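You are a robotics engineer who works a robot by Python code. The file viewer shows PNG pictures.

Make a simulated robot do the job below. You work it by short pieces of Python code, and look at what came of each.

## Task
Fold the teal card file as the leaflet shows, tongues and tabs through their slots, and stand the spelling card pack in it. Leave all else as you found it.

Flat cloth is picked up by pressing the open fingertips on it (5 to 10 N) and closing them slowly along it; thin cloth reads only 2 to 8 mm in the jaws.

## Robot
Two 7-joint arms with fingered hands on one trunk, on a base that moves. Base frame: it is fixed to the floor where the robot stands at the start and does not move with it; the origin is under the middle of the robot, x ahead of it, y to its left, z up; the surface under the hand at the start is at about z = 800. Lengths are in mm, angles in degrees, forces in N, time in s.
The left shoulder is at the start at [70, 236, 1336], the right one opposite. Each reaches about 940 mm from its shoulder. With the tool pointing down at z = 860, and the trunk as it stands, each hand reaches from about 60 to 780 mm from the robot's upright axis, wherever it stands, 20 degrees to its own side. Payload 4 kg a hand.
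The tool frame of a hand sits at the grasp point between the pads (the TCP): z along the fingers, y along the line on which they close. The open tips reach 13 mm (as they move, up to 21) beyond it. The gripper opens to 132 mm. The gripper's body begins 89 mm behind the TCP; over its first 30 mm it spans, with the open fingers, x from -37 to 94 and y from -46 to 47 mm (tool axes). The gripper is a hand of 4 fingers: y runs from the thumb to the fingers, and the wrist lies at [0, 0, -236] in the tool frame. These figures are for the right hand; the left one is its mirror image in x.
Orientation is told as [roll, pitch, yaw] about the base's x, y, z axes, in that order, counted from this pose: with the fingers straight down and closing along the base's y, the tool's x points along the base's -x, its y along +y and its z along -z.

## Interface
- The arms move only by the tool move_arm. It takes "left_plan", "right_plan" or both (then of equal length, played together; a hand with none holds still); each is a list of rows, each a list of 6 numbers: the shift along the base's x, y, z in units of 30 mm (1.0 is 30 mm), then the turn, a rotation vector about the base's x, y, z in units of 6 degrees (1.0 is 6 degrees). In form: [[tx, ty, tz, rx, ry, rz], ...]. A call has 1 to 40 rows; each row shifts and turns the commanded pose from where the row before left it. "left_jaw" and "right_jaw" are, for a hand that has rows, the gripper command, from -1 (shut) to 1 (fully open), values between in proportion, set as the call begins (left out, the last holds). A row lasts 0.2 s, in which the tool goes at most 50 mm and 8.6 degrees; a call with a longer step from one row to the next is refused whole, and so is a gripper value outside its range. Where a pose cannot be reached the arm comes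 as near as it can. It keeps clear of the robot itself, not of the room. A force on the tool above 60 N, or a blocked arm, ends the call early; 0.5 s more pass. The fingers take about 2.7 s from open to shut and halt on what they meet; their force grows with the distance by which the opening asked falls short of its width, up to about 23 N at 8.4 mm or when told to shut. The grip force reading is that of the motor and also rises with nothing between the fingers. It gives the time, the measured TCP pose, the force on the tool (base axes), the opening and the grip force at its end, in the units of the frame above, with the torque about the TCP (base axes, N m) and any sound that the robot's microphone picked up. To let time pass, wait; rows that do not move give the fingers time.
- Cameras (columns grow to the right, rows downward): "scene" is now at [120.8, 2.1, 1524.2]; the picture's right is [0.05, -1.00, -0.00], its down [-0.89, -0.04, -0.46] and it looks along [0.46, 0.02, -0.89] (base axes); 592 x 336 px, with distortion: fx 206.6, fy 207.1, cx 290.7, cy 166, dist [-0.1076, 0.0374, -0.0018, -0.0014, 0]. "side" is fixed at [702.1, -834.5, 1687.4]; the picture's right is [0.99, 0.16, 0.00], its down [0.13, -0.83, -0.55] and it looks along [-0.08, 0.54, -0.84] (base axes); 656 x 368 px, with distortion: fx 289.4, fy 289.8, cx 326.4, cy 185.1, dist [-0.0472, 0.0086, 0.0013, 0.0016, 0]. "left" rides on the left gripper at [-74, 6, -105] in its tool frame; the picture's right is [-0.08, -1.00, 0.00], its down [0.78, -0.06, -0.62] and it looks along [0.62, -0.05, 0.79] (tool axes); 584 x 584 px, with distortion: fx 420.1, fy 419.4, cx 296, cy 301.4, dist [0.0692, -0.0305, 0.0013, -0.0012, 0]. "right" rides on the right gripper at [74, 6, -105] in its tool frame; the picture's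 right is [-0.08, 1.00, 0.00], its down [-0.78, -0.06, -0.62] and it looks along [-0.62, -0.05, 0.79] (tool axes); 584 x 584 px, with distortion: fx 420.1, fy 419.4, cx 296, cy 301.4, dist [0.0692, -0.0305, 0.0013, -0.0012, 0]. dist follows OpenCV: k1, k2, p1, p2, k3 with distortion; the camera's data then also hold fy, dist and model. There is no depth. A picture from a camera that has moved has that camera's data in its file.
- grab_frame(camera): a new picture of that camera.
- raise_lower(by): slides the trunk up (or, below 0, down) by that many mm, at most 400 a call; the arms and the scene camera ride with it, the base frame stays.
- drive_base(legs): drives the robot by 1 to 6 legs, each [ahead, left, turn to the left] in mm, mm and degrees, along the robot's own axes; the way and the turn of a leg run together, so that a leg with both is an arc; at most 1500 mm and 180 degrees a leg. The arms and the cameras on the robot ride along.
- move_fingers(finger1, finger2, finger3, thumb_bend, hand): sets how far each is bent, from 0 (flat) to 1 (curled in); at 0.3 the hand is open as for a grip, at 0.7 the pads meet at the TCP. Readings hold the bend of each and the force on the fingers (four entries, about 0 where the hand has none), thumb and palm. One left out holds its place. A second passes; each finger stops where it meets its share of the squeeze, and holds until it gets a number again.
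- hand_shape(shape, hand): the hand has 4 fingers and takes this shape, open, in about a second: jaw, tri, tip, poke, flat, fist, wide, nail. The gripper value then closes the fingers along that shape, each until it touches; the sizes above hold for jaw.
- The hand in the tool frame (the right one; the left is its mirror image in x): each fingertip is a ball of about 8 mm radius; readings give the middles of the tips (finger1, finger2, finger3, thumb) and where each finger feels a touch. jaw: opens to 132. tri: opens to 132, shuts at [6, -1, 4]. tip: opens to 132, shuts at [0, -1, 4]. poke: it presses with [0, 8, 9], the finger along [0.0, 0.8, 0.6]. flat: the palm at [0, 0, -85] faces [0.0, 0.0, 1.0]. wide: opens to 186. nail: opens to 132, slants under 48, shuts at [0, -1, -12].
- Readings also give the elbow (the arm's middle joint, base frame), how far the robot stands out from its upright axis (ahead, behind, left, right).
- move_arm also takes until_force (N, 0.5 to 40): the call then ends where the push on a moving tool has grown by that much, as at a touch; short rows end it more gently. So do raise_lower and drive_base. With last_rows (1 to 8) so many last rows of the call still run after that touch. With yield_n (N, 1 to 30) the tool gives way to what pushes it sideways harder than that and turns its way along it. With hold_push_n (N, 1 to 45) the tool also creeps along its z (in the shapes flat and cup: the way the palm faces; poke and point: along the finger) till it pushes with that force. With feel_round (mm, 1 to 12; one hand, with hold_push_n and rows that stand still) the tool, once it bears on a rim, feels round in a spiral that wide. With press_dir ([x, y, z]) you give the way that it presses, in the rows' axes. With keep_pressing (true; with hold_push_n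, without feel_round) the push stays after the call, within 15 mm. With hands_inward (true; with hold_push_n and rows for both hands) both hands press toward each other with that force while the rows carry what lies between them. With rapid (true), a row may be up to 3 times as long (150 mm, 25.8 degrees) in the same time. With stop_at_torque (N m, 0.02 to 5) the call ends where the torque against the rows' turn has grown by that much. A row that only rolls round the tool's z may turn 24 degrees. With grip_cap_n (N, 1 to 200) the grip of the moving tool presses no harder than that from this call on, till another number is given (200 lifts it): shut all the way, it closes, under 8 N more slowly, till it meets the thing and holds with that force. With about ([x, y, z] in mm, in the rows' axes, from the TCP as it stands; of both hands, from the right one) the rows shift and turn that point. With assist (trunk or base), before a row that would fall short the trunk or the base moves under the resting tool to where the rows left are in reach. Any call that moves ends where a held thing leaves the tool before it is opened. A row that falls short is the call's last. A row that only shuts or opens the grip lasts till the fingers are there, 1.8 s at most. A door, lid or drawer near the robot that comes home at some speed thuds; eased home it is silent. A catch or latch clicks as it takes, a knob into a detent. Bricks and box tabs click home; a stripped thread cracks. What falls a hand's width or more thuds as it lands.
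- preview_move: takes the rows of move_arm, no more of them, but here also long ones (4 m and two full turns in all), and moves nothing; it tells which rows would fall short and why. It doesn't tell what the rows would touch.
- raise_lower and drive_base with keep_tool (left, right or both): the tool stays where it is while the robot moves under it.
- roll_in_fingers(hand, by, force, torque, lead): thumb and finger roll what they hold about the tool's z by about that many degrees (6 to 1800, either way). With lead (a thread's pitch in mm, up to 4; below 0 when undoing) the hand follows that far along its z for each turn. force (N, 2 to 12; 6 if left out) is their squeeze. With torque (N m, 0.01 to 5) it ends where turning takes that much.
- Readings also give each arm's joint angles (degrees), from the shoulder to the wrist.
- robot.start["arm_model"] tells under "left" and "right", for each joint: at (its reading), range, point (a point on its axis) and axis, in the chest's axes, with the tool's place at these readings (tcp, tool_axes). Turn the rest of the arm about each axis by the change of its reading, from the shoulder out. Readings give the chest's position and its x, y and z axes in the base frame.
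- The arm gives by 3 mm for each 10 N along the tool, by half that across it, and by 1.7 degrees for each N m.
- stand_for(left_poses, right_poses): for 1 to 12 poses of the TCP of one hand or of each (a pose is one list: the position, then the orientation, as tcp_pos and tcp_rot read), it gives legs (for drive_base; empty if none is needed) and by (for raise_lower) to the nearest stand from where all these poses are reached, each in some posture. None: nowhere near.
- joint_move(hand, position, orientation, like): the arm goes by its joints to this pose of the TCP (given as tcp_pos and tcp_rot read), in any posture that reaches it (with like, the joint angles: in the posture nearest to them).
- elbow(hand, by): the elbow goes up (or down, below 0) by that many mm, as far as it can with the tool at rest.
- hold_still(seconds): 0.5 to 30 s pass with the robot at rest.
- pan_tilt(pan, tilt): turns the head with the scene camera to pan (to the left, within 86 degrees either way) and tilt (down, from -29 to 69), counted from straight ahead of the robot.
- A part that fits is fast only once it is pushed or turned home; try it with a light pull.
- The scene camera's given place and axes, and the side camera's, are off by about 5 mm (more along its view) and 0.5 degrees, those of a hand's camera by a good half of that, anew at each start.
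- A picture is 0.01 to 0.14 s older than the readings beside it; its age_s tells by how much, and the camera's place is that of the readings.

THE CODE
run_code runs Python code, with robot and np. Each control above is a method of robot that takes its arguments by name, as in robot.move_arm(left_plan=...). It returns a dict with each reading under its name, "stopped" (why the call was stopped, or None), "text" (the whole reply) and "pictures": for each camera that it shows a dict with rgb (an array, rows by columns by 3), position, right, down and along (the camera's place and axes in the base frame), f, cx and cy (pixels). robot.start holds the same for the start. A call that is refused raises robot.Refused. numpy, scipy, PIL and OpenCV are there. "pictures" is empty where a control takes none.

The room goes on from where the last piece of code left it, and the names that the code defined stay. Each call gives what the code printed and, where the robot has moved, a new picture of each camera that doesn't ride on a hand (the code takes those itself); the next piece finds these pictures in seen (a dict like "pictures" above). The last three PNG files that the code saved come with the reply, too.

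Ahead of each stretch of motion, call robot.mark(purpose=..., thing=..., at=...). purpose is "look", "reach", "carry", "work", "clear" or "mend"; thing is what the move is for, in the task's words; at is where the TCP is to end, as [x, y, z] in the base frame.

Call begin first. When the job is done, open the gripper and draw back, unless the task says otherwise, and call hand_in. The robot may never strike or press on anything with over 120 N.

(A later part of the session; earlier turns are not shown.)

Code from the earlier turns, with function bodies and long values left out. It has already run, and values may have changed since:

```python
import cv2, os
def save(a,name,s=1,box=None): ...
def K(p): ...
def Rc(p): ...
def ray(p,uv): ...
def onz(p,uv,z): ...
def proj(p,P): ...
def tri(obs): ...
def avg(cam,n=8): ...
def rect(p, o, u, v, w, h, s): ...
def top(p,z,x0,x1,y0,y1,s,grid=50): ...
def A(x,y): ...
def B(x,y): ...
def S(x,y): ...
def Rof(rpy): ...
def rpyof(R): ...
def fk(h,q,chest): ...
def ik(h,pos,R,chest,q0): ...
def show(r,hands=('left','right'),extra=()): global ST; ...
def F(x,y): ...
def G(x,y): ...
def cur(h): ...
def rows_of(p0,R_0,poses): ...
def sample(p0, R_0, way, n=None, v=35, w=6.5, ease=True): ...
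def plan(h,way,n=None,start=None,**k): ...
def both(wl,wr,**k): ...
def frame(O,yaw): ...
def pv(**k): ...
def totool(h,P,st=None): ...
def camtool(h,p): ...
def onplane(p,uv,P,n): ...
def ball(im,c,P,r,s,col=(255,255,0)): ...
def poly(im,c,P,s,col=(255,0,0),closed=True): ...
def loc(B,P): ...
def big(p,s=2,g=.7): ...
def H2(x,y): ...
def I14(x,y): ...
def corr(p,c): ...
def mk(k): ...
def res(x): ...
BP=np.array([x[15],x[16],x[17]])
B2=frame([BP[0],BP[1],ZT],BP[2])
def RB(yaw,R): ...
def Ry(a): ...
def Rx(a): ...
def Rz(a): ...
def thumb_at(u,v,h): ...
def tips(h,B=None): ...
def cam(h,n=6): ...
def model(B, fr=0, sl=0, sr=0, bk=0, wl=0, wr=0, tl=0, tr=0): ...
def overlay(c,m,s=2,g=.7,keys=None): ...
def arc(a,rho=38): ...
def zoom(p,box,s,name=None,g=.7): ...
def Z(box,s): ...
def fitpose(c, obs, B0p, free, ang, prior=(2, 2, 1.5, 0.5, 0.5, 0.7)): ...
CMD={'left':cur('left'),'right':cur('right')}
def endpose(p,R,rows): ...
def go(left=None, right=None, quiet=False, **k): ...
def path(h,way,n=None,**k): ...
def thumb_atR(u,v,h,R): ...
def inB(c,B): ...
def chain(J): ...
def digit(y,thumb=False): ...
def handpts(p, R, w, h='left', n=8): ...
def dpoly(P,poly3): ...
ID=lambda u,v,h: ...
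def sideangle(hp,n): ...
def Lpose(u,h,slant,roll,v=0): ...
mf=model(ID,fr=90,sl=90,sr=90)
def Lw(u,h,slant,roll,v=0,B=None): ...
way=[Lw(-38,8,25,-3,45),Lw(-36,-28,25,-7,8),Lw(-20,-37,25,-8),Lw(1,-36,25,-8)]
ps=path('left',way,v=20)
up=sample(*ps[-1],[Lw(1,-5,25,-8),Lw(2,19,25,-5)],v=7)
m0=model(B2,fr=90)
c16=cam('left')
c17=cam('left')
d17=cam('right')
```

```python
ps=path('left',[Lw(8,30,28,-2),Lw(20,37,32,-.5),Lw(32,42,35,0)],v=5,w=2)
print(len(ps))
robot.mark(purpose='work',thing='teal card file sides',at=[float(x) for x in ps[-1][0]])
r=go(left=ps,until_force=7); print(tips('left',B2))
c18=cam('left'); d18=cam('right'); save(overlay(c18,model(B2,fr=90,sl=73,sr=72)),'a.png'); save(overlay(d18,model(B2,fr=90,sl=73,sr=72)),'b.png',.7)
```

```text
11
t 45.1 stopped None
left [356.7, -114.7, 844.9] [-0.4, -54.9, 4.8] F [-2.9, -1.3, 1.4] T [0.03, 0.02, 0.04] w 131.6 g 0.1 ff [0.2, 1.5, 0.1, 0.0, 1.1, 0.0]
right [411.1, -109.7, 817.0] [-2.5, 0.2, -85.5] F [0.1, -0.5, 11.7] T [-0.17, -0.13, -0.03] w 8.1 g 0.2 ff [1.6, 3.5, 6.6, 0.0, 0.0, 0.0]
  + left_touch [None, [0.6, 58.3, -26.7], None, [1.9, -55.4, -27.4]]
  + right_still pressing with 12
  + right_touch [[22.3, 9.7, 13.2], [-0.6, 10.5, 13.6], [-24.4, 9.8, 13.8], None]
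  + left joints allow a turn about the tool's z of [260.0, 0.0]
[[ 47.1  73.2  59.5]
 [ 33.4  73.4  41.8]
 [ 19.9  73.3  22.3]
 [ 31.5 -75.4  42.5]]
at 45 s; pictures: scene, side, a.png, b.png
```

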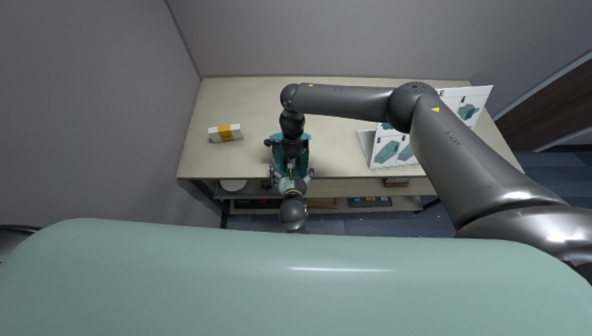

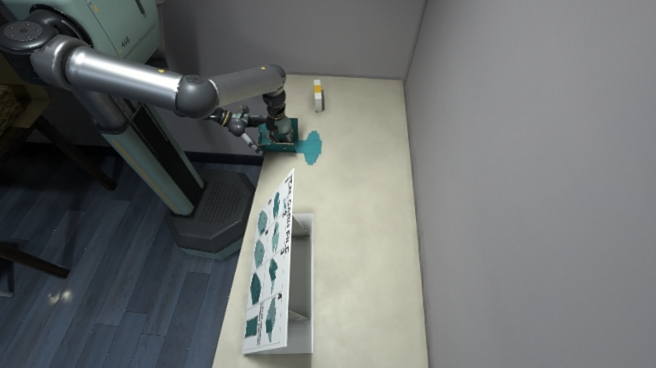

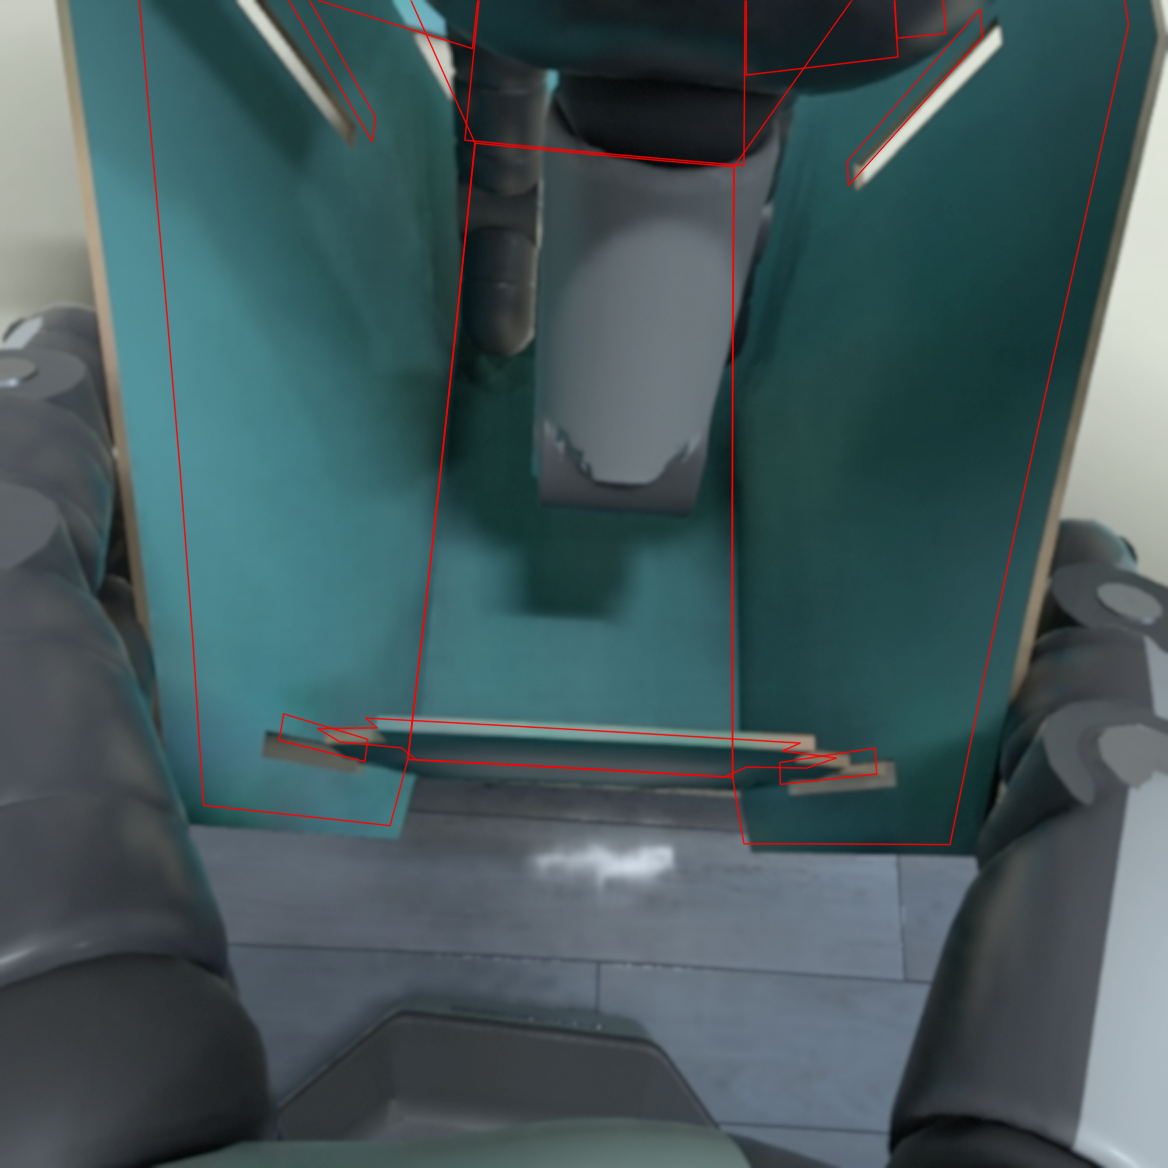

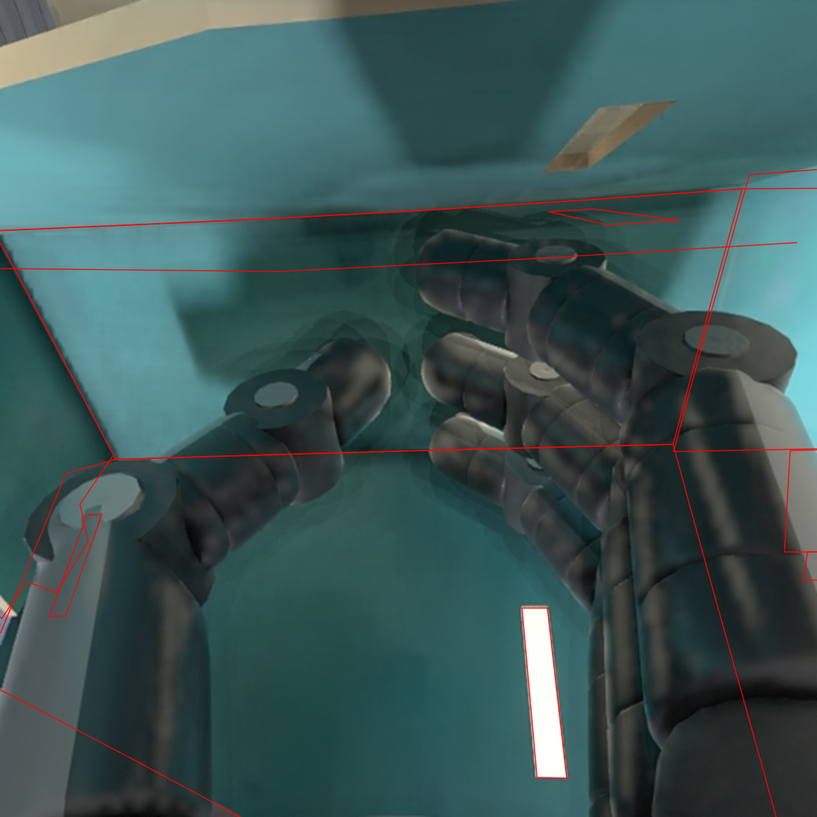

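```python
def jawv(w): return float(np.clip((w-1.0)/131*2-1,-1,1))
robot.mark(purpose='work',thing='teal card file sides',at=[float(x) for x in CMD['left'][0]])
r=go(left=[CMD['left']]*4,left_jaw=jawv(102),grip_cap_n=6); print(tips('left',B2))
c19=cam('left'); save(big(c19),'a.png'); save(np.vstack([zoom(c18,(110,335,470,435),4),zoom(c19,(110,335,470,435),4)]),'b.png')
```

```text
t 46.1 stopped None
left [355.7, -113.2, 845.6] [-0.5, -54.9, 4.8] F [-1.7, -0.5, 2.5] T [-0.05, 0.01, -0.03] w 128.2 g 5.7 ff [0.4, 0.7, 0.0, 0.0, 2.0, 0.0]
right [411.0, -109.7, 817.1] [-2.5, 0.2, -85.5] F [0.8, -1.5, 10.9] T [-0.16, -0.12, 0.04] w 8.1 g 0.1 ff [1.4, 3.0, 6.8, 0.0, 0.1, 0.0]
  + left_mean force [-1.3, 0.03, 0.44]
  + left_touch [[-23.2, 61.4, -10.9], [0.2, 56.3, -27.1], None, [0.6, -52.2, -27.8]]
  + right_mean force [0.82, -1.37, 11.35]
  + right_still pressing with 12
  + right_touch [[21.4, 10.4, 13.4], [-1.4, 10.6, 13.6], [-23.4, 9.2, 14.7], None]
  + left joints allow a turn about the tool's z of [260.0, 0.0]
[[ 46.5  69.5  60.9]
 [ 32.6  71.8  42.3]
 [ 20.4  66.5  23.4]
 [ 32.7 -69.4  42.4]]
at 46 s; pictures: scene, side, a.png, b.png
```

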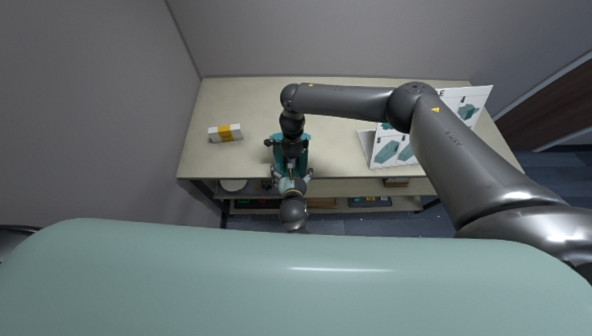

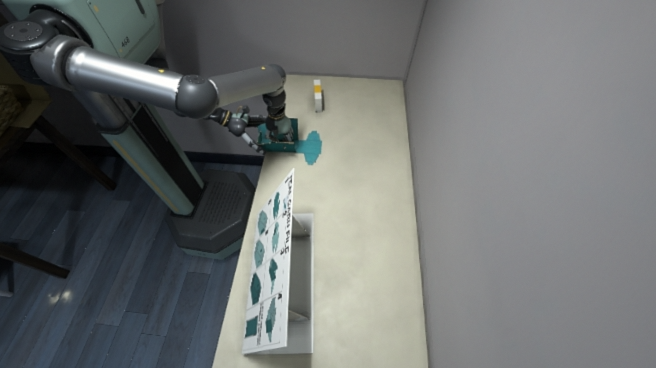

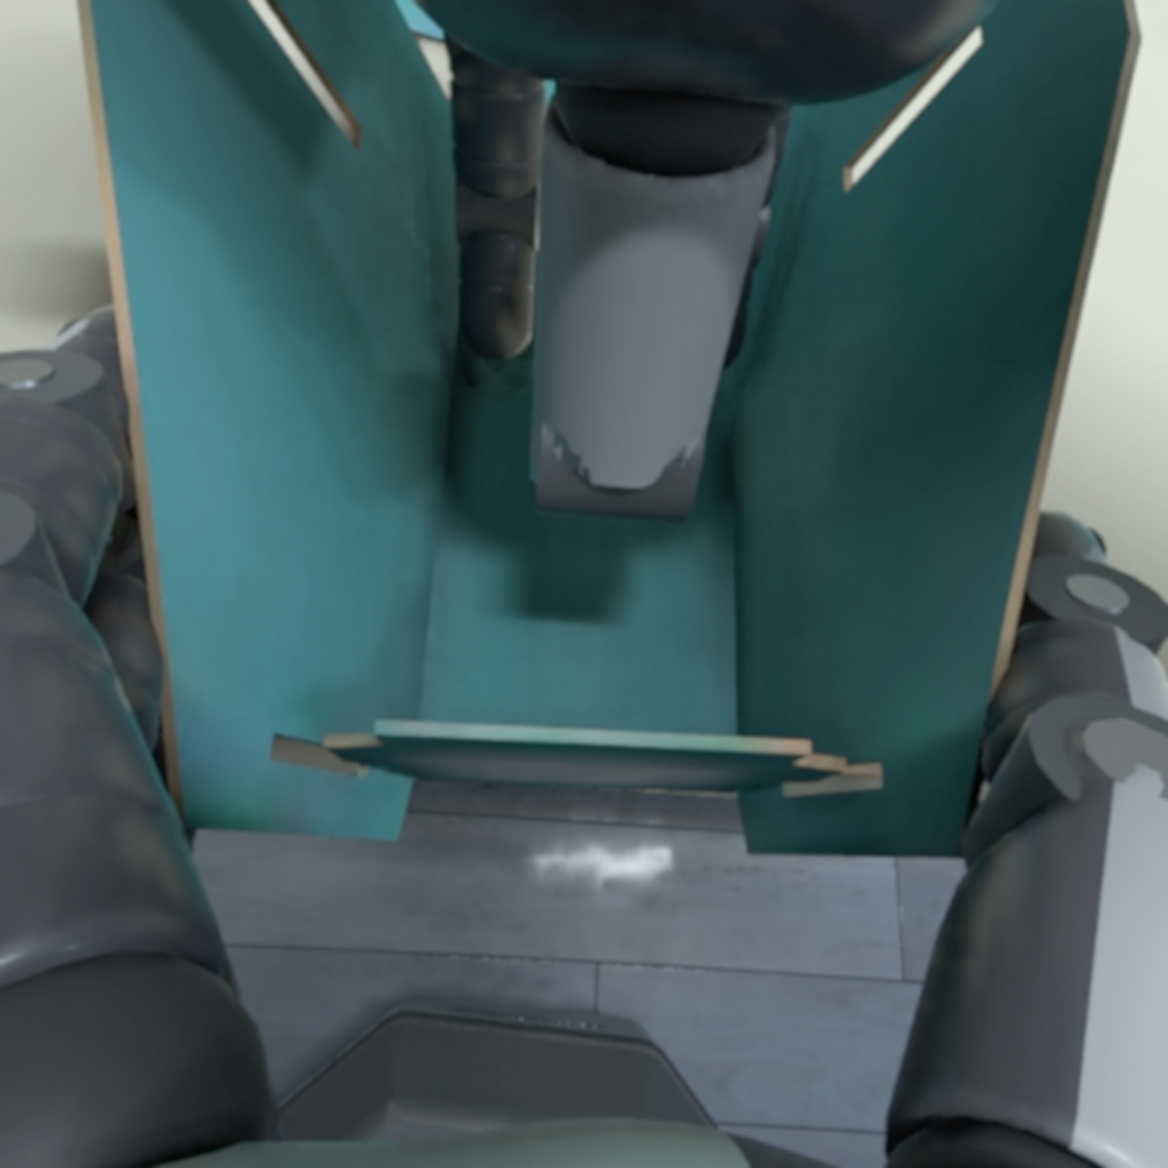

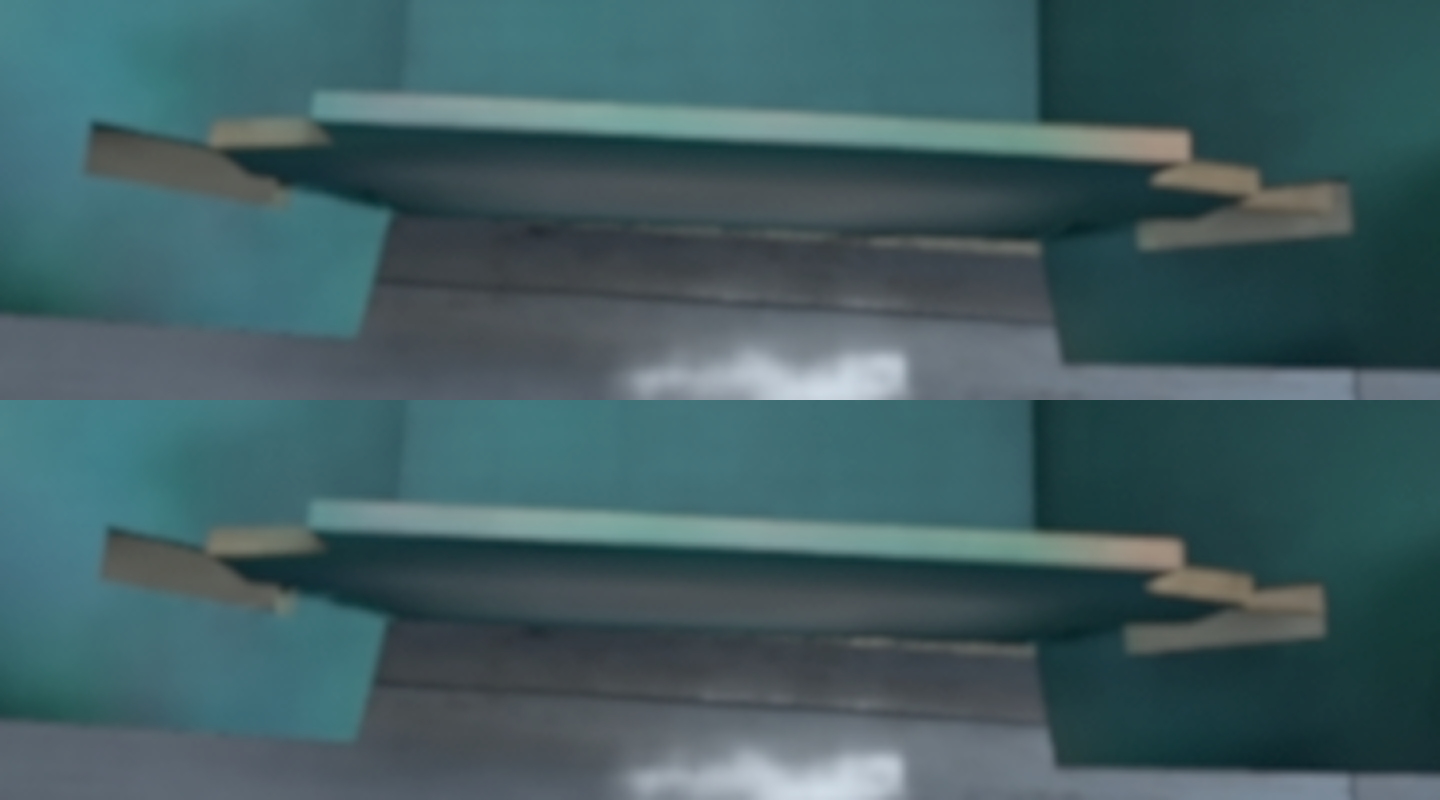

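```python
r=go(left=[CMD['left']]*4,left_jaw=jawv(108),grip_cap_n=14); print(tips('left',B2))
c20=cam('left'); save(big(c20),'a.png'); save(np.vstack([zoom(c19,(110,335,470,435),4),zoom(c20,(110,335,470,435),4)]),'b.png')
```

```text
t 48.2 stopped None
left [355.0, -114.1, 843.4] [-0.3, -54.9, 4.8] F [-0.3, -0.5, -0.1] T [0.0, -0.01, 0.03] w 89.1 g 1.0 ff [0.9, 0.0, 0.0, 0.1, 0.7, 0.0]
right [411.6, -109.6, 817.0] [-2.6, 0.6, -85.8] F [0.8, -1.8, 11.4] T [0.03, -0.1, -0.05] w 8.6 g 0.0 ff [6.4, 1.7, 3.0, 0.1, 0.0, 0.0]
  + left_mean force [0.2, 0.05, 0.9]
  + left_touch [[-24.4, 46.6, 4.7], None, None, [-2.0, -46.9, -22.2]]
  + right_mean force [1.12, -1.21, 11.83]
  + right_still pressing with 12
  + right_touch [[21.1, 11.8, 14.1], [-3.7, 9.7, 13.3], [-25.7, 10.1, 13.9], None]
  + left joints allow a turn about the tool's z of [260.0, 0.0]
[[ 44.3  53.9  59.3]
 [ 31.8  53.   40.6]
 [ 17.8  50.1  21. ]
 [ 30.3 -54.7  40.9]]
at 48 s; pictures: scene, side, a.png, b.png
```

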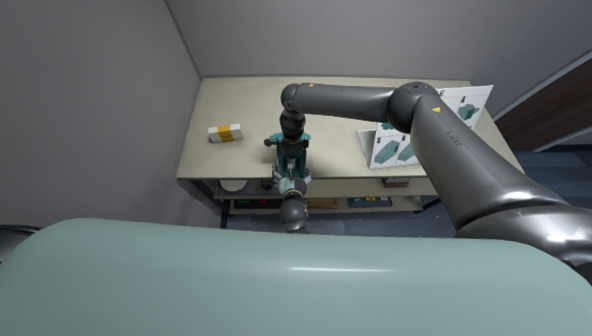

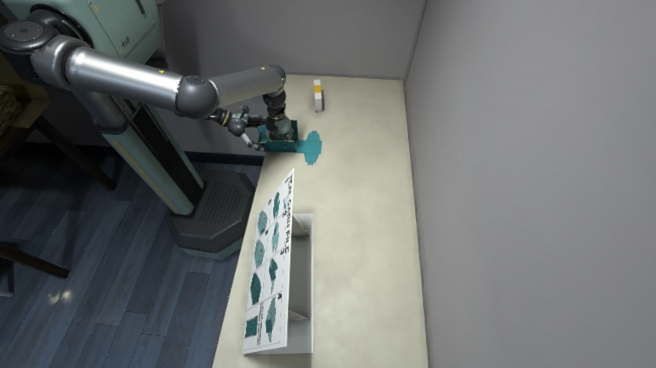

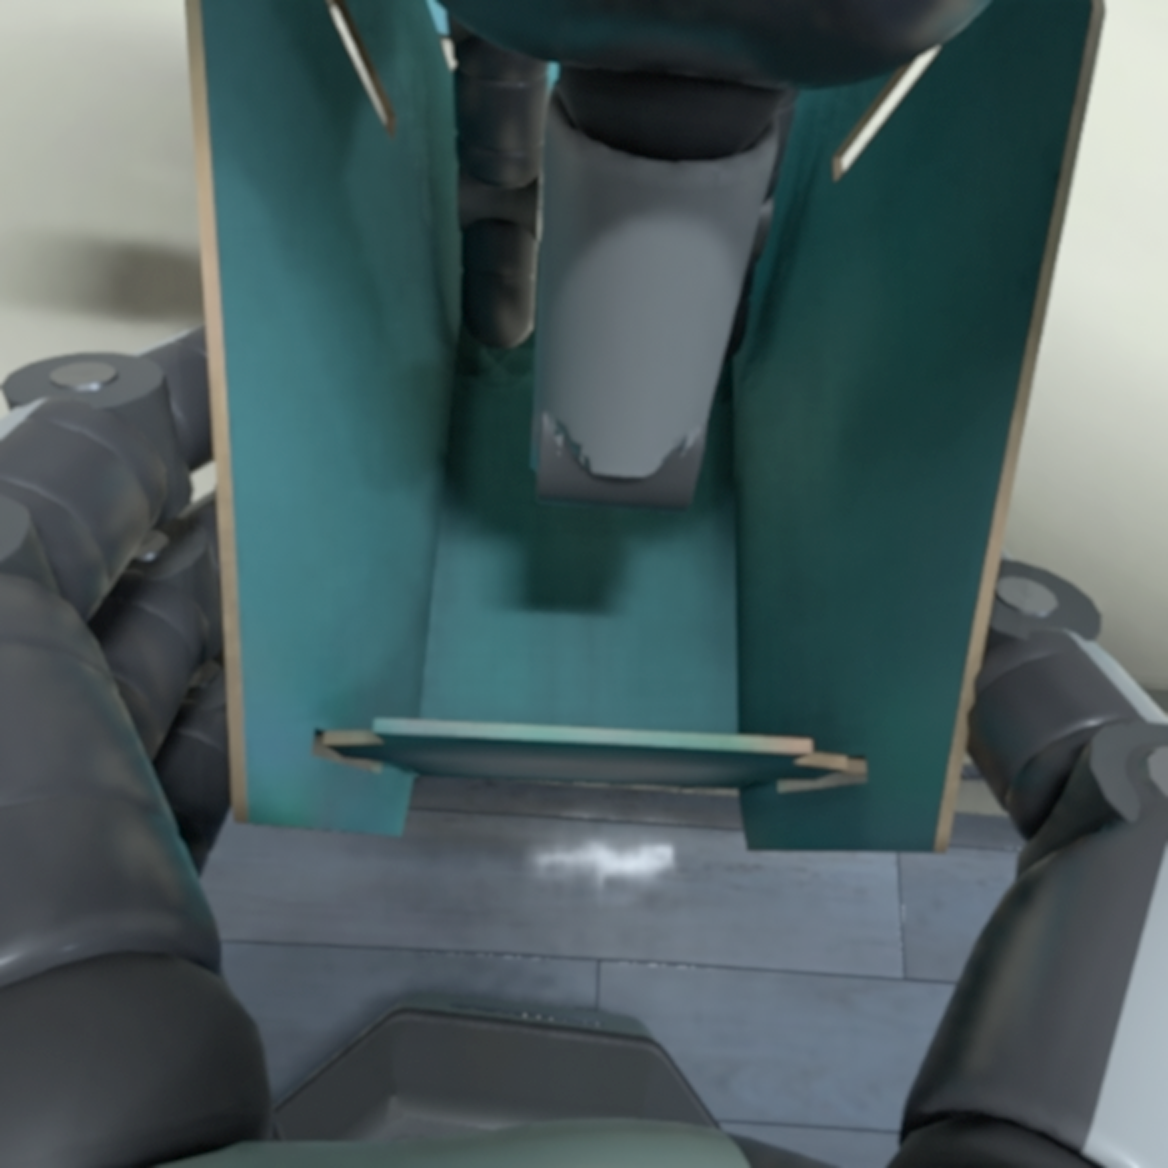

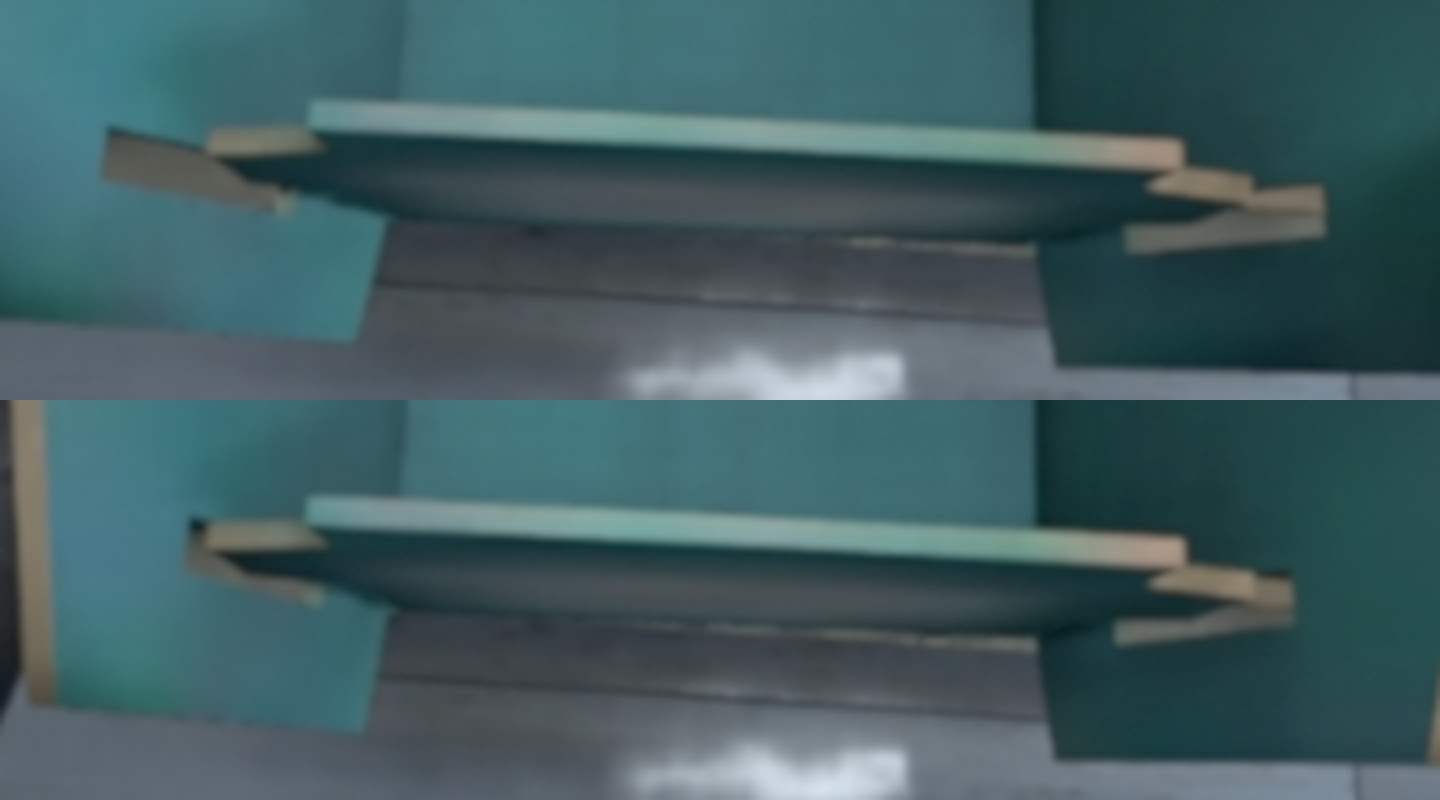

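```python
CMD['right']=cur('right')
l=loc(B2,CMD['right'][0]); print(l)
RV=RB(BP[2],Rof([0,0,-90]))
ps=path('right',[(B2(l[0]+6,0,60),None),(B2(l[0]+30,0,118),RV),(B2(165,0,135),RV)],v=25)
print(pv(right_plan=rows_of(*CMD['right'],ps)))
robot.mark(purpose='clear',thing='teal card file',at=[float(x) for x in ps[-1][0]])
r=go(right=ps)
robot.mark(purpose='work',thing='teal card file sides',at=[float(x) for x in CMD['left'][0]])
r=go(left=[CMD['left']]*5,left_jaw=jawv(55),grip_cap_n=14); print(tips('left',B2)); print([l for l in r['text'].split('\n') if 'sound' in l or 'click' in l])
c21=cam('left'); d21=cam('right'); save(overlay(c21,model(B2,fr=90,sl=90,sr=90)),'a.png'); save(overlay(d21,model(B2,fr=90,sl=90,sr=90)),'b.png',.8)
```

```text
[84.2  0.6 16.7]
['every row is in reach']
t 51.1 stopped None
left [355.0, -113.9, 843.3] [-0.3, -54.9, 4.8] F [0.5, -0.1, -0.4] T [0.01, 0.02, 0.04] w 89.2 g 0.9 ff [0.7, 0.0, 0.0, 0.1, 0.7, 0.1]
right [491.2, -105.8, 931.3] [-0.5, -0.3, -85.4] F [0.0, -0.3, 1.1] T [-0.04, 0.0, 0.02] w 8.1 g 0.0 ff [0.0, 0.0, 0.0, 0.0, 0.1, 0.0]
  + left_touch [[-24.6, 45.4, 3.6], None, None, [-2.3, -48.8, -26.1]]
  + right joints allow a turn about the tool's z of [30.0, -350.0]
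t 52.5 stopped None
left [355.1, -113.9, 843.3] [-0.3, -54.9, 4.8] F [0.9, 0.6, -0.4] T [0.04, 0.02, 0.04] w 59.7 g 14.4 ff [4.2, 3.3, 6.4, 0.0, 14.1, 0.0]
right [491.2, -105.7, 931.3] [-0.5, -0.3, -85.4] F [0.0, -0.3, 0.7] T [0.0, -0.01, -0.03] w 8.1 g 0.0 ff [0.0, 0.1, 0.0, 0.0, 0.1, 0.1]
  + left_mean force [0.09, -0.12, -0.17]
  + left_touch [[-23.6, 30.5, 4.5], [0.2, 30.8, 4.4], [23.9, 31.7, 5.4], [0.1, -33.6, 3.7]]
  + right_mean force [-0.11, 0.01, -0.14]
  + left joints allow a turn about the tool's z of [260.0, 0.0]
[[ 45.   37.6  59. ]
 [ 31.   38.1  39.3]
 [ 18.5  37.3  21.7]
 [ 31.2 -39.2  40.7]]
[]
at 53 s; pictures: scene, side, a.png, b.png
```

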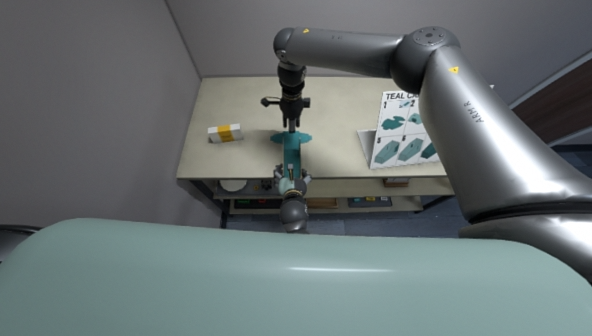

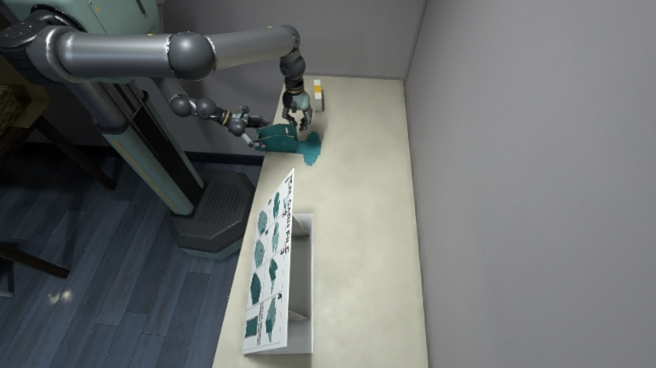

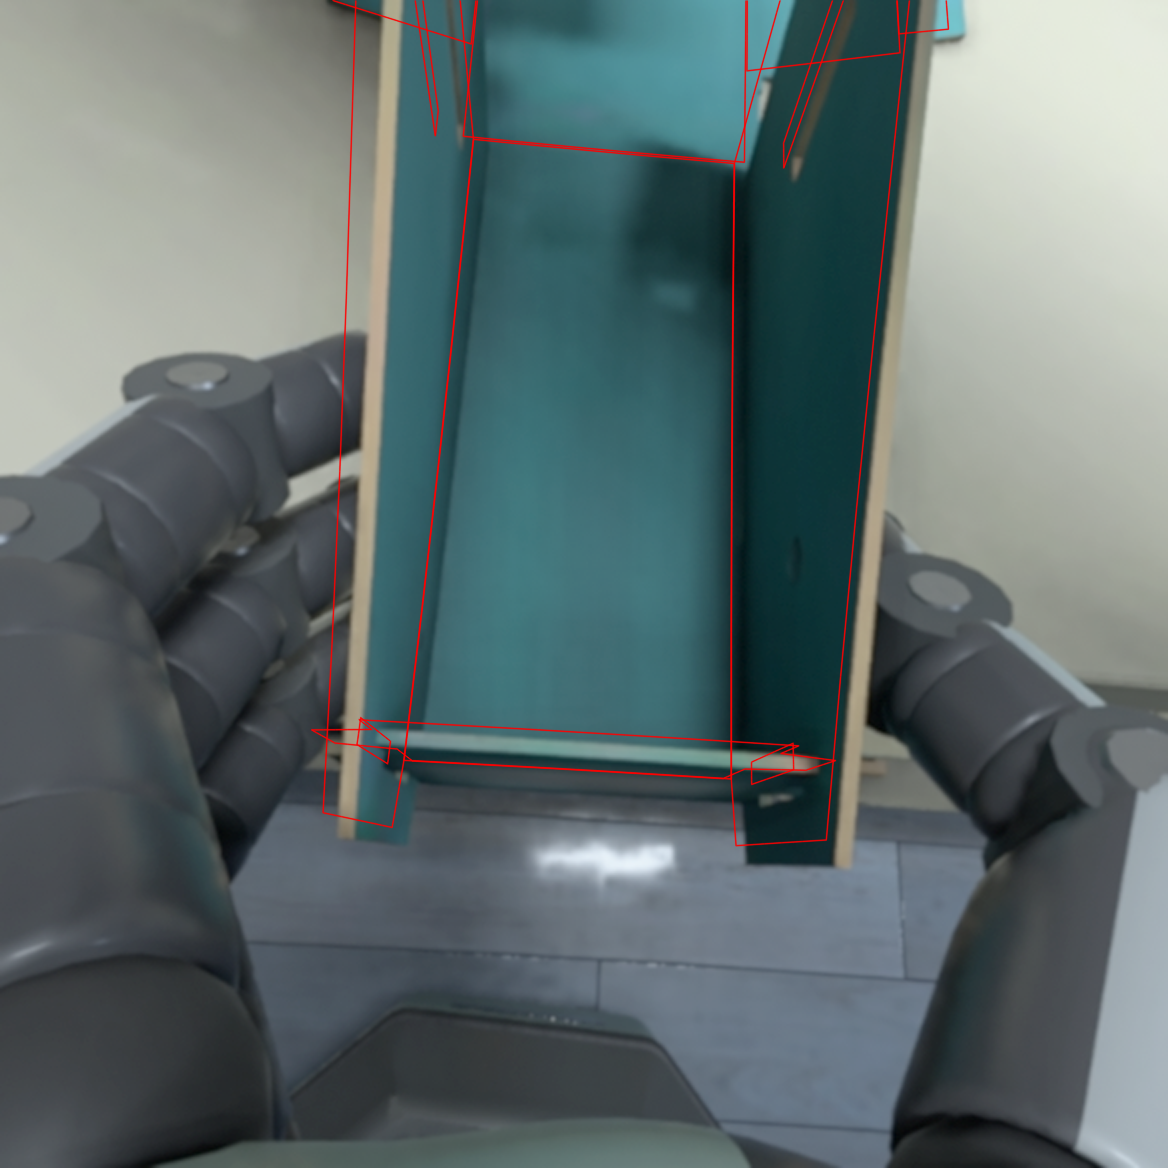

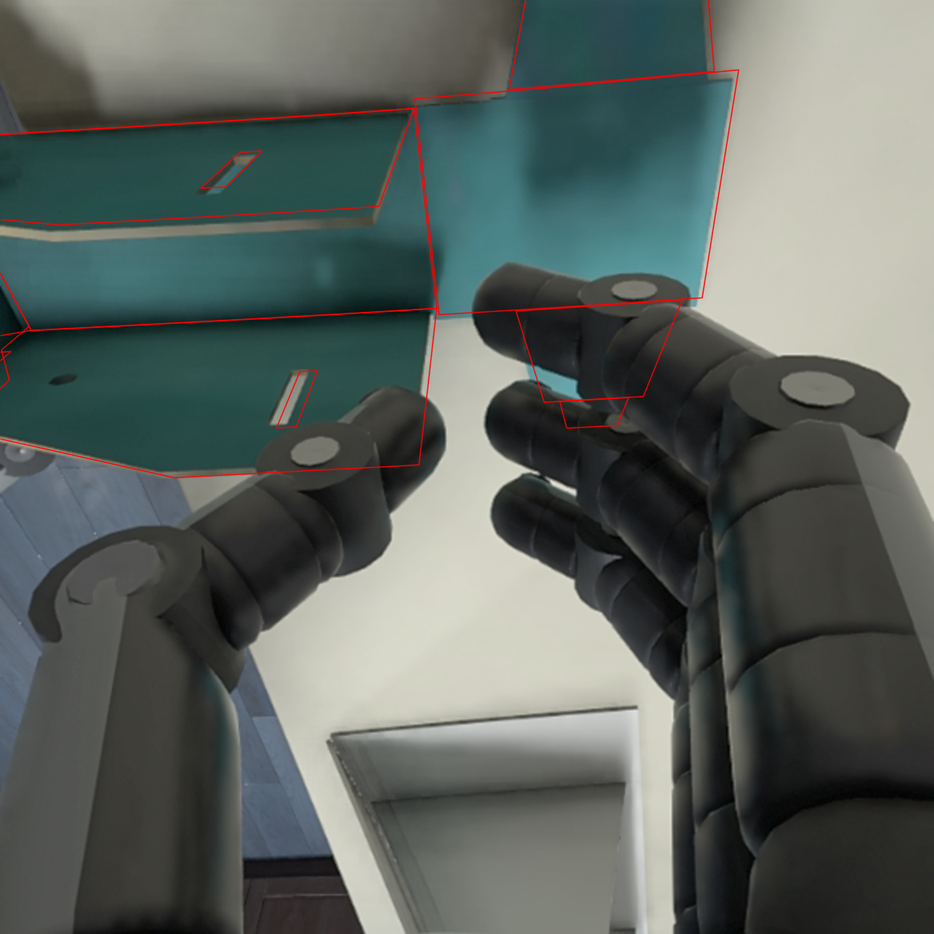

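```python
import time
print(os.cpu_count())
src='''
import numpy as np
def cr(a,b): return a[0]*b[1]-a[1]*b[0]
def boxq(P,O,d,L,hw):
    # signed distance and outward normal of point P to a box from O along d
    n=np.array([-d[1],d[0]]); D=P-O; a=(D*d).sum(0)-L/2; b=(D*n).sum(0)
    qa=np.abs(a)-L/2; qb=np.abs(b)-hw
    ea=np.maximum(qa,0); eb=np.maximum(qb,0); out=np.hypot(ea,eb); ins=out<1e-9
    sd=np.where(ins,np.maximum(qa,qb),out); o=np.maximum(out,1e-9)
    na=np.where(ins,qa>qb,ea/o)*np.sign(a); nb=np.where(ins,qa<=qb,eb/o)*np.sign(b)
    return sd,na*d+nb*n
def sim(way,N=120,seed=0,err=1.2,delta=(0,1),w0=0,t0=0,spm=90,ratio=(.35,.65),mub=(.6,1.5),back_stop=False,rad=9.):
    rg=np.random.default_rng(seed); U=lambda a:rg.uniform(a[0],a[1],N)
    mb=U(mub); mc=U((.3,.7)); rt=U(ratio); de=U(delta); E=rg.normal(0,err,(2,N))
    Y=np.radians(60); kw=24/Y; kt=kw*rt
    way=np.array(way,float); s=np.r_[0,np.cumsum(np.maximum(np.linalg.norm(np.diff(way[:,:2],axis=0),axis=1),3))]
    n=int(s[-1]*spm); t=np.linspace(0,s[-1],n); W=np.array([np.interp(t,s,way[:,i]) for i in range(3)])
    marks={min(n-1,int(x/s[-1]*n)):i for i,x in enumerate(s)}
    w=np.full(N,np.radians(w0));th=np.full(N,np.radians(t0)); rw=w.copy(); rth=th.copy(); vw=np.zeros(N); va=np.zeros(N)
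    H=np.array([150.6+de,np.full(N,35.)]); k=8.; Iw=60000.; Ia=8000.
    ft=np.zeros((9,N)); ex=np.array([np.ones(N),np.zeros(N)]); Bp=None; log=[]; fmax=np.zeros(N)
    WA=(np.array([0*de+60,0*de+32]),48.); WB=(np.array([0*de+113.6,0*de+32]),36.4)
    cor=[np.array([0*de+a,0*de+b]) for a,b in ((108,32.75),(108,31.25),(113.6,32.75))]
    for i in range(n):
        B=W[:2,i][:,None]+E; B[1]=np.maximum(B[1],32.75+rad+.3)
        vB=0*B if Bp is None else B-Bp; Bp=B; wb=np.radians(W[2,i]-W[2,max(i-1,0)])
        a=w+th; d1=np.array([-np.sin(w),np.cos(w)]); d2=np.array([-np.sin(a),np.cos(a)]); n2=np.array([-d2[1],d2[0]]); C=H+40*d1
        Mw=kw*(w-rw); Mt=kt*(th-rth)
        rw+=np.sign(Mw)*np.maximum(np.abs(w-rw)-Y-.3*np.abs(rw)*(Mw*rw>0),0)*.5; rth+=np.sign(Mt)*np.maximum(np.abs(th-rth)-Y-.3*np.abs(rth)*(Mt*rth>0),0)*.5
        Qw=-Mw+Mt; Qa=-Mt
        if back_stop: Qw=Qw+np.maximum(-w,0)*8000
        vC=vw*np.array([-d1[1],d1[0]])*40
        def contact(j,P,nrm,pen,mu,vo,tab):
            nonlocal Qw,Qa
            fn=k*np.maximum(pen,0); tg=np.array([-nrm[1],nrm[0]])
            r=P-(C if tab else H); vp=(vC+va*np.array([-r[1],r[0]])) if tab else vw*np.array([-r[1],r[0]])
            f=np.clip(ft[j]-k*((vp-vo)*tg).sum(0),-mu*fn,mu*fn); ft[j]=f; F=fn*nrm+f*tg
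            if tab: Qa=Qa+cr(r,F); Qw=Qw+cr(40*d1,F)
            else: Qw=Qw+cr(r,F)
            return fn
        for j,(O,d,L,tab) in enumerate(((H,d1,40.,False),(C,d2,13.3,True))):
            sd,nr=boxq(B,O,d,L,.75); P=B-nr*sd; r=P-B
            fmax=np.maximum(fmax,contact(j,P,-nr,rad-sd,mb,vB+wb*np.array([-r[1],r[0]]),tab))
        for j,sg in enumerate((-1,1)):
            P=C+13.3*d2+sg*.75*n2
            for jj,(O,L) in enumerate((WA,WB)):
                sd,nr=boxq(P,O,ex,L,.75); contact(2+2*j+jj,P,nr,-sd,mc,0,True)
        for j,P in enumerate(cor):
            sd,nr=boxq(P,C,d2,13.3,.75); contact(6+j,P,-nr,-sd,mc,0,True)
        Qw=Qw-np.maximum(w-np.radians(92),0)*12000
        vw=(vw+Qw/Iw)*.97; va=(va+Qa/Ia)*.97; w=w+vw; th=a+va-w
        if i in marks:
            T=C+13.3*d2; log.append(dict(w=np.degrees(w),th=np.degrees(th),tu=T[0],tv=T[1],s=((B-C)*d2).sum(0),rth=np.degrees(rth),f=fmax.copy()))
    return log,dict(mb=mb,mc=mc,rt=rt,de=de,eu=E[0],ev=E[1])
'''
open('sim2d.py','w').write(src); exec(src)
def rep(way,log):
    for wv,L in zip(way,log):
        q=lambda k:'%6.1f %6.1f %6.1f'%tuple(np.percentile(L[k],[10,50,90]))
        print(np.round(wv,1),'w',q('w'),'| th',q('th'),'| tip u',q('tu'),'v',q('tv'),'| s',q('s'),'| in %.2f'%np.mean(L['tv']<31.8),'f %.1f'%np.percentile(L['f'],90))
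def pol(R,a,rot=0): return (150.6-R*np.sin(np.radians(a)),35+R*np.cos(np.radians(a)),rot)
way=[pol(51,-13),pol(52,10),pol(53,35),pol(54,55),pol(54,70),pol(54,78),(100,45,0),(102.5,45,0),(102.5,41,0),(97,42,0),(92,46,0)]
t=time.time(); log,par=sim(way); print(time.time()-t); rep(way,log)
```

```text
2
12.766496896743774
[162.1  84.7   0. ] w    0.0    0.0    0.1 | th    0.0    0.0    0.1 | tip u  150.7  151.1  151.5 v   88.3   88.3   88.3 | s    8.1    9.7   11.2 | in 0.00 f 2.2
[141.6  86.2   0. ] w   17.9   19.8   21.4 | th    6.2    7.5    9.5 | tip u  130.3  131.5  132.9 v   83.9   84.4   85.1 | s    8.5   10.2   11.8 | in 0.00 f 2.2
[120.2  78.4   0. ] w   40.5   42.5   44.6 | th   12.8   15.2   18.7 | tip u  111.7  112.8  114.0 v   70.4   71.5   72.6 | s    8.9   10.7   12.3 | in 0.00 f 2.2
[106.4  66.    0. ] w   57.8   60.4   62.5 | th   18.1   21.6   27.5 | tip u  102.4  103.2  104.2 v   55.1   56.6   57.9 | s    9.9   11.4   13.3 | in 0.00 f 2.2
[99.9 53.5  0. ] w   71.9   74.7   77.3 | th   19.3   23.6   30.4 | tip u   98.8   99.4  100.2 v   41.8   43.6   45.3 | s    9.8   11.3   13.2 | in 0.00 f 2.2
[97.8 46.2  0. ] w   79.7   82.7   84.9 | th   19.7   23.7   29.0 | tip u   98.1   98.7   99.3 v   34.6   36.3   38.0 | s    9.7   11.3   13.1 | in 0.00 f 2.2
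[100  45   0] w   76.1   79.1   82.6 | th   40.4   50.5   55.0 | tip u  100.2  101.7  102.2 v   32.9   33.8   36.2 | s    5.9    7.6    9.7 | in 0.02 f 9.4
[102.5  45.    0. ] w   73.0   76.1   85.2 | th   45.2   73.2   81.0 | tip u  101.6  105.7  107.1 v   32.5   33.0   35.6 | s    3.0    4.6    6.7 | in 0.08 f 18.4
[102.5  41.    0. ] w   76.7   80.9   86.1 | th   45.7   73.9   90.2 | tip u  101.5  105.9  109.6 v   28.4   29.4   32.8 | s    1.0    3.4    7.1 | in 0.79 f 20.2
[97 42  0] w   76.7   83.5   86.9 | th   27.3   45.1   84.1 | tip u   99.1  101.1  108.1 v   29.1   30.7   34.5 | s    2.9    9.2   13.1 | in 0.77 f 20.2
[92 46  0] w   17.6   82.3   85.8 | th   19.1   44.0   84.1 | tip u   99.2  101.5  130.4 v   29.1   30.7   82.1 | s    0.1   10.2   14.8 | in 0.77 f 20.2
at 53 s; pictures: none, as the robot has not moved
```

```python
src2=src.replace("def contact(j,P,nrm,pen,mu,vo,tab):\n            nonlocal Qw,Qa\n","def contact(j,P,nrm,pen,mu,vo,tab):\n            nonlocal Qw,Qa\n            k=3. if j<2 else 12.\n")
open('sim2d.py','w').write(src2); exec(src2)
def kin(w,th,s,rot=0,gap=9.75):
    a=np.radians(w+th); w=np.radians(w)
    C=np.array([150.6-40*np.sin(w),35+40*np.cos(w)]); d2=np.array([-np.sin(a),np.cos(a)]); n2=np.array([-d2[1],d2[0]])
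    p=C+s*d2-gap*n2; return (p[0],p[1],rot)
for name,way in [
 ('rot80',[(163,85,0),kin(18,7,11),kin(42,16,12),kin(58,24,13),kin(58,42,12.5,20),kin(56,62,11.5,40),kin(50,82,10.5,55),kin(33,102,10,62),kin(12,122,10,66),kin(0,145,9.5,75),kin(0,165,9,80),kin(0,180,9,80),kin(0,180,9,80,8),kin(0,180,9,80,30)]),
 ('norot',[(163,85,0),kin(18,7,11),kin(42,16,12),kin(58,24,15),kin(58,42,13),kin(56,62,10.5),kin(50,82,8.5),kin(33,102,8.5),kin(12,122,8.5),kin(0,145,8.5),kin(0,165,8.5),kin(0,180,9),kin(0,180,9,0,8),kin(0,180,9,0,30)])]:
    log,par=sim(way,back_stop=True,spm=60); print(name); rep(way,log); print('rest',np.percentile(log[-1]['rth'],[5,10,25,50,90]))
```

```text
rot80
[163  85   0] w    0.0    0.0    0.0 | th    0.0    0.0    0.0 | tip u  150.7  151.1  151.5 v   88.3   88.3   88.3 | s    8.4   10.0   11.5 | in 0.00 f 0.0
[142.4  87.1   0. ] w   16.6   18.4   20.0 | th    6.2    7.4    9.4 | tip u  131.5  132.7  134.1 v   84.4   84.9   85.5 | s    9.3   11.0   12.6 | in 0.00 f 0.2
[118.8  79.4   0. ] w   40.0   42.1   44.1 | th   14.1   16.5   20.2 | tip u  111.8  113.0  114.1 v   70.5   71.6   72.6 | s   10.5   12.3   13.9 | in 0.00 f 0.3
[105.2  67.7   0. ] w   55.3   58.0   60.2 | th   19.9   23.5   28.7 | tip u  103.2  104.0  105.2 v   56.7   58.1   59.7 | s   11.9   13.5   15.7 | in 0.00 f 0.4
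[102.7  63.6  20. ] w   54.1   56.8   59.1 | th   41.9   44.5   47.8 | tip u  103.8  104.7  105.8 v   52.5   54.3   56.3 | s   11.4   13.3   16.1 | in 0.00 f 1.0
[102.7  60.6  40. ] w   50.1   52.8   55.4 | th   62.3   67.1   70.5 | tip u  106.9  107.7  108.5 v   50.4   52.5   55.1 | s   11.4   13.6   16.8 | in 0.00 f 1.4
[105.6  60.9  55. ] w   42.5   45.3   48.2 | th   77.2   85.1   89.5 | tip u  111.7  112.5  113.4 v   52.0   54.4   57.4 | s   11.8   14.4   17.9 | in 0.00 f 1.5
[114.8  68.4  62. ] w   23.3   26.7   29.5 | th   87.6  100.1  106.7 | tip u  121.7  122.4  123.9 v   60.3   62.7   66.3 | s   11.9   15.7   18.3 | in 0.00 f 1.5
[128.3  74.2  66. ] w    0.0    4.1    6.7 | th   26.2  111.2  121.3 | tip u  135.5  136.3  145.4 v   66.5   69.2   86.9 | s   10.3   16.8   19.9 | in 0.00 f 1.5
[137.2  72.8  75. ] w   -0.8   -0.5    0.0 | th   26.2  138.7  147.0 | tip u  142.0  143.2  145.5 v   63.9   65.1   86.9 | s    5.4   10.5   11.8 | in 0.00 f 5.5
[138.9  68.8  80. ] w   -0.3   -0.1    0.0 | th   26.2  158.7  167.4 | tip u  144.9  146.6  148.5 v   62.0   62.6   86.9 | s    1.1    9.6   11.3 | in 0.00 f 5.5
[140.8  66.   80. ] w   -0.8   -0.3    0.0 | th   26.2  173.3  180.5 | tip u  145.1  149.6  151.3 v   61.7   61.8   86.9 | s   -2.3    9.7   11.7 | in 0.00 f 5.5
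[142.6  66.   80. ] w   -1.8   -0.9    0.0 | th   26.3  180.9  187.5 | tip u  145.1  151.7  153.5 v   61.7   61.7   87.0 | s   -3.0    8.6   10.5 | in 0.00 f 6.5
[120.6  66.   80. ] w    0.0    0.0    0.9 | th   26.2   93.1  100.4 | tip u  137.0  137.9  145.4 v   72.6   74.2   86.9 | s    6.3   30.4   31.2 | in 0.00 f 6.5
rest [18.7 26.2 89.1 93.  98.1]
norot
[163  85   0] w    0.0    0.0    0.0 | th    0.0    0.0    0.0 | tip u  150.7  151.1  151.5 v   88.3   88.3   88.3 | s    8.4   10.0   11.5 | in 0.00 f 0.0
[142.4  87.1   0. ] w   16.6   18.4   20.0 | th    6.2    7.4    9.4 | tip u  131.5  132.7  134.1 v   84.4   84.9   85.5 | s    9.3   11.0   12.6 | in 0.00 f 0.2
[118.8  79.4   0. ] w   40.0   42.1   44.1 | th   14.1   16.5   20.2 | tip u  111.8  113.0  114.1 v   70.5   71.6   72.6 | s   10.5   12.3   13.9 | in 0.00 f 0.3
[103.2  67.9   0. ] w   53.5   57.1   59.8 | th   21.4   24.9   30.7 | tip u  103.4  104.4  105.9 v   56.8   58.4   60.5 | s   13.8   15.6   18.4 | in 0.00 f 0.4
[102.2  63.5   0. ] w   55.8   59.6   62.6 | th   30.8   35.4   40.5 | tip u  102.4  103.4  105.0 v   52.4   54.1   56.2 | s   11.8   13.5   16.3 | in 0.00 f 0.7
[103.6  61.    0. ] w   53.9   57.8   60.6 | th   50.8   54.0   59.0 | tip u  104.0  105.0  106.4 v   49.2   51.4   53.7 | s    8.7   10.9   14.0 | in 0.00 f 1.5
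[107.1  62.3   0. ] w   47.9   51.4   54.3 | th   70.5   74.4   79.6 | tip u  108.2  109.1  110.2 v   49.3   52.1   54.9 | s    6.2    8.9   12.4 | in 0.00 f 2.4
[115.9  69.4   0. ] w   31.5   34.7   37.4 | th   89.7   95.1  106.0 | tip u  117.7  118.5  119.6 v   56.0   59.1   62.1 | s    4.9    8.2   12.1 | in 0.00 f 3.0
[129.4  75.2   0. ] w   10.0   13.3   15.7 | th  108.3  118.2  131.9 | tip u  131.3  132.2  133.8 v   62.2   65.0   67.9 | s    5.2    8.1   12.6 | in 0.00 f 3.5
[137.7  73.6   0. ] w   -0.3    1.2    3.4 | th  130.5  143.8  151.7 | tip u  140.9  142.4  144.2 v   63.0   64.0   66.2 | s    6.3    8.2   10.8 | in 0.00 f 3.5
[139.   69.3   0. ] w   -0.3   -0.1    0.0 | th  151.6  158.4  167.4 | tip u  144.6  146.3  148.3 v   62.0   62.6   63.3 | s    7.6    9.8   11.3 | in 0.00 f 3.5
[140.8  66.    0. ] w   -0.8   -0.3   -0.1 | th  164.6  173.5  180.6 | tip u  148.0  149.7  151.3 v   61.7   61.8   62.2 | s    8.5   10.4   11.9 | in 0.00 f 3.6
[142.6  66.    0. ] w   -1.8   -0.9   -0.4 | th  173.2  180.9  187.5 | tip u  150.0  151.7  153.5 v   61.7   61.7   61.8 | s    7.4    9.2   10.7 | in 0.00 f 5.8
[120.6  66.    0. ] w    0.0    0.0    2.8 | th   87.4   93.3  100.8 | tip u  135.6  137.6  138.2 v   72.4   74.1   75.6 | s   28.8   30.4   31.5 | in 0.00 f 5.8
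rest [84.5 87.1 90.3 93.  98.1]
at 53 s; pictures: none, as the robot has not moved
```

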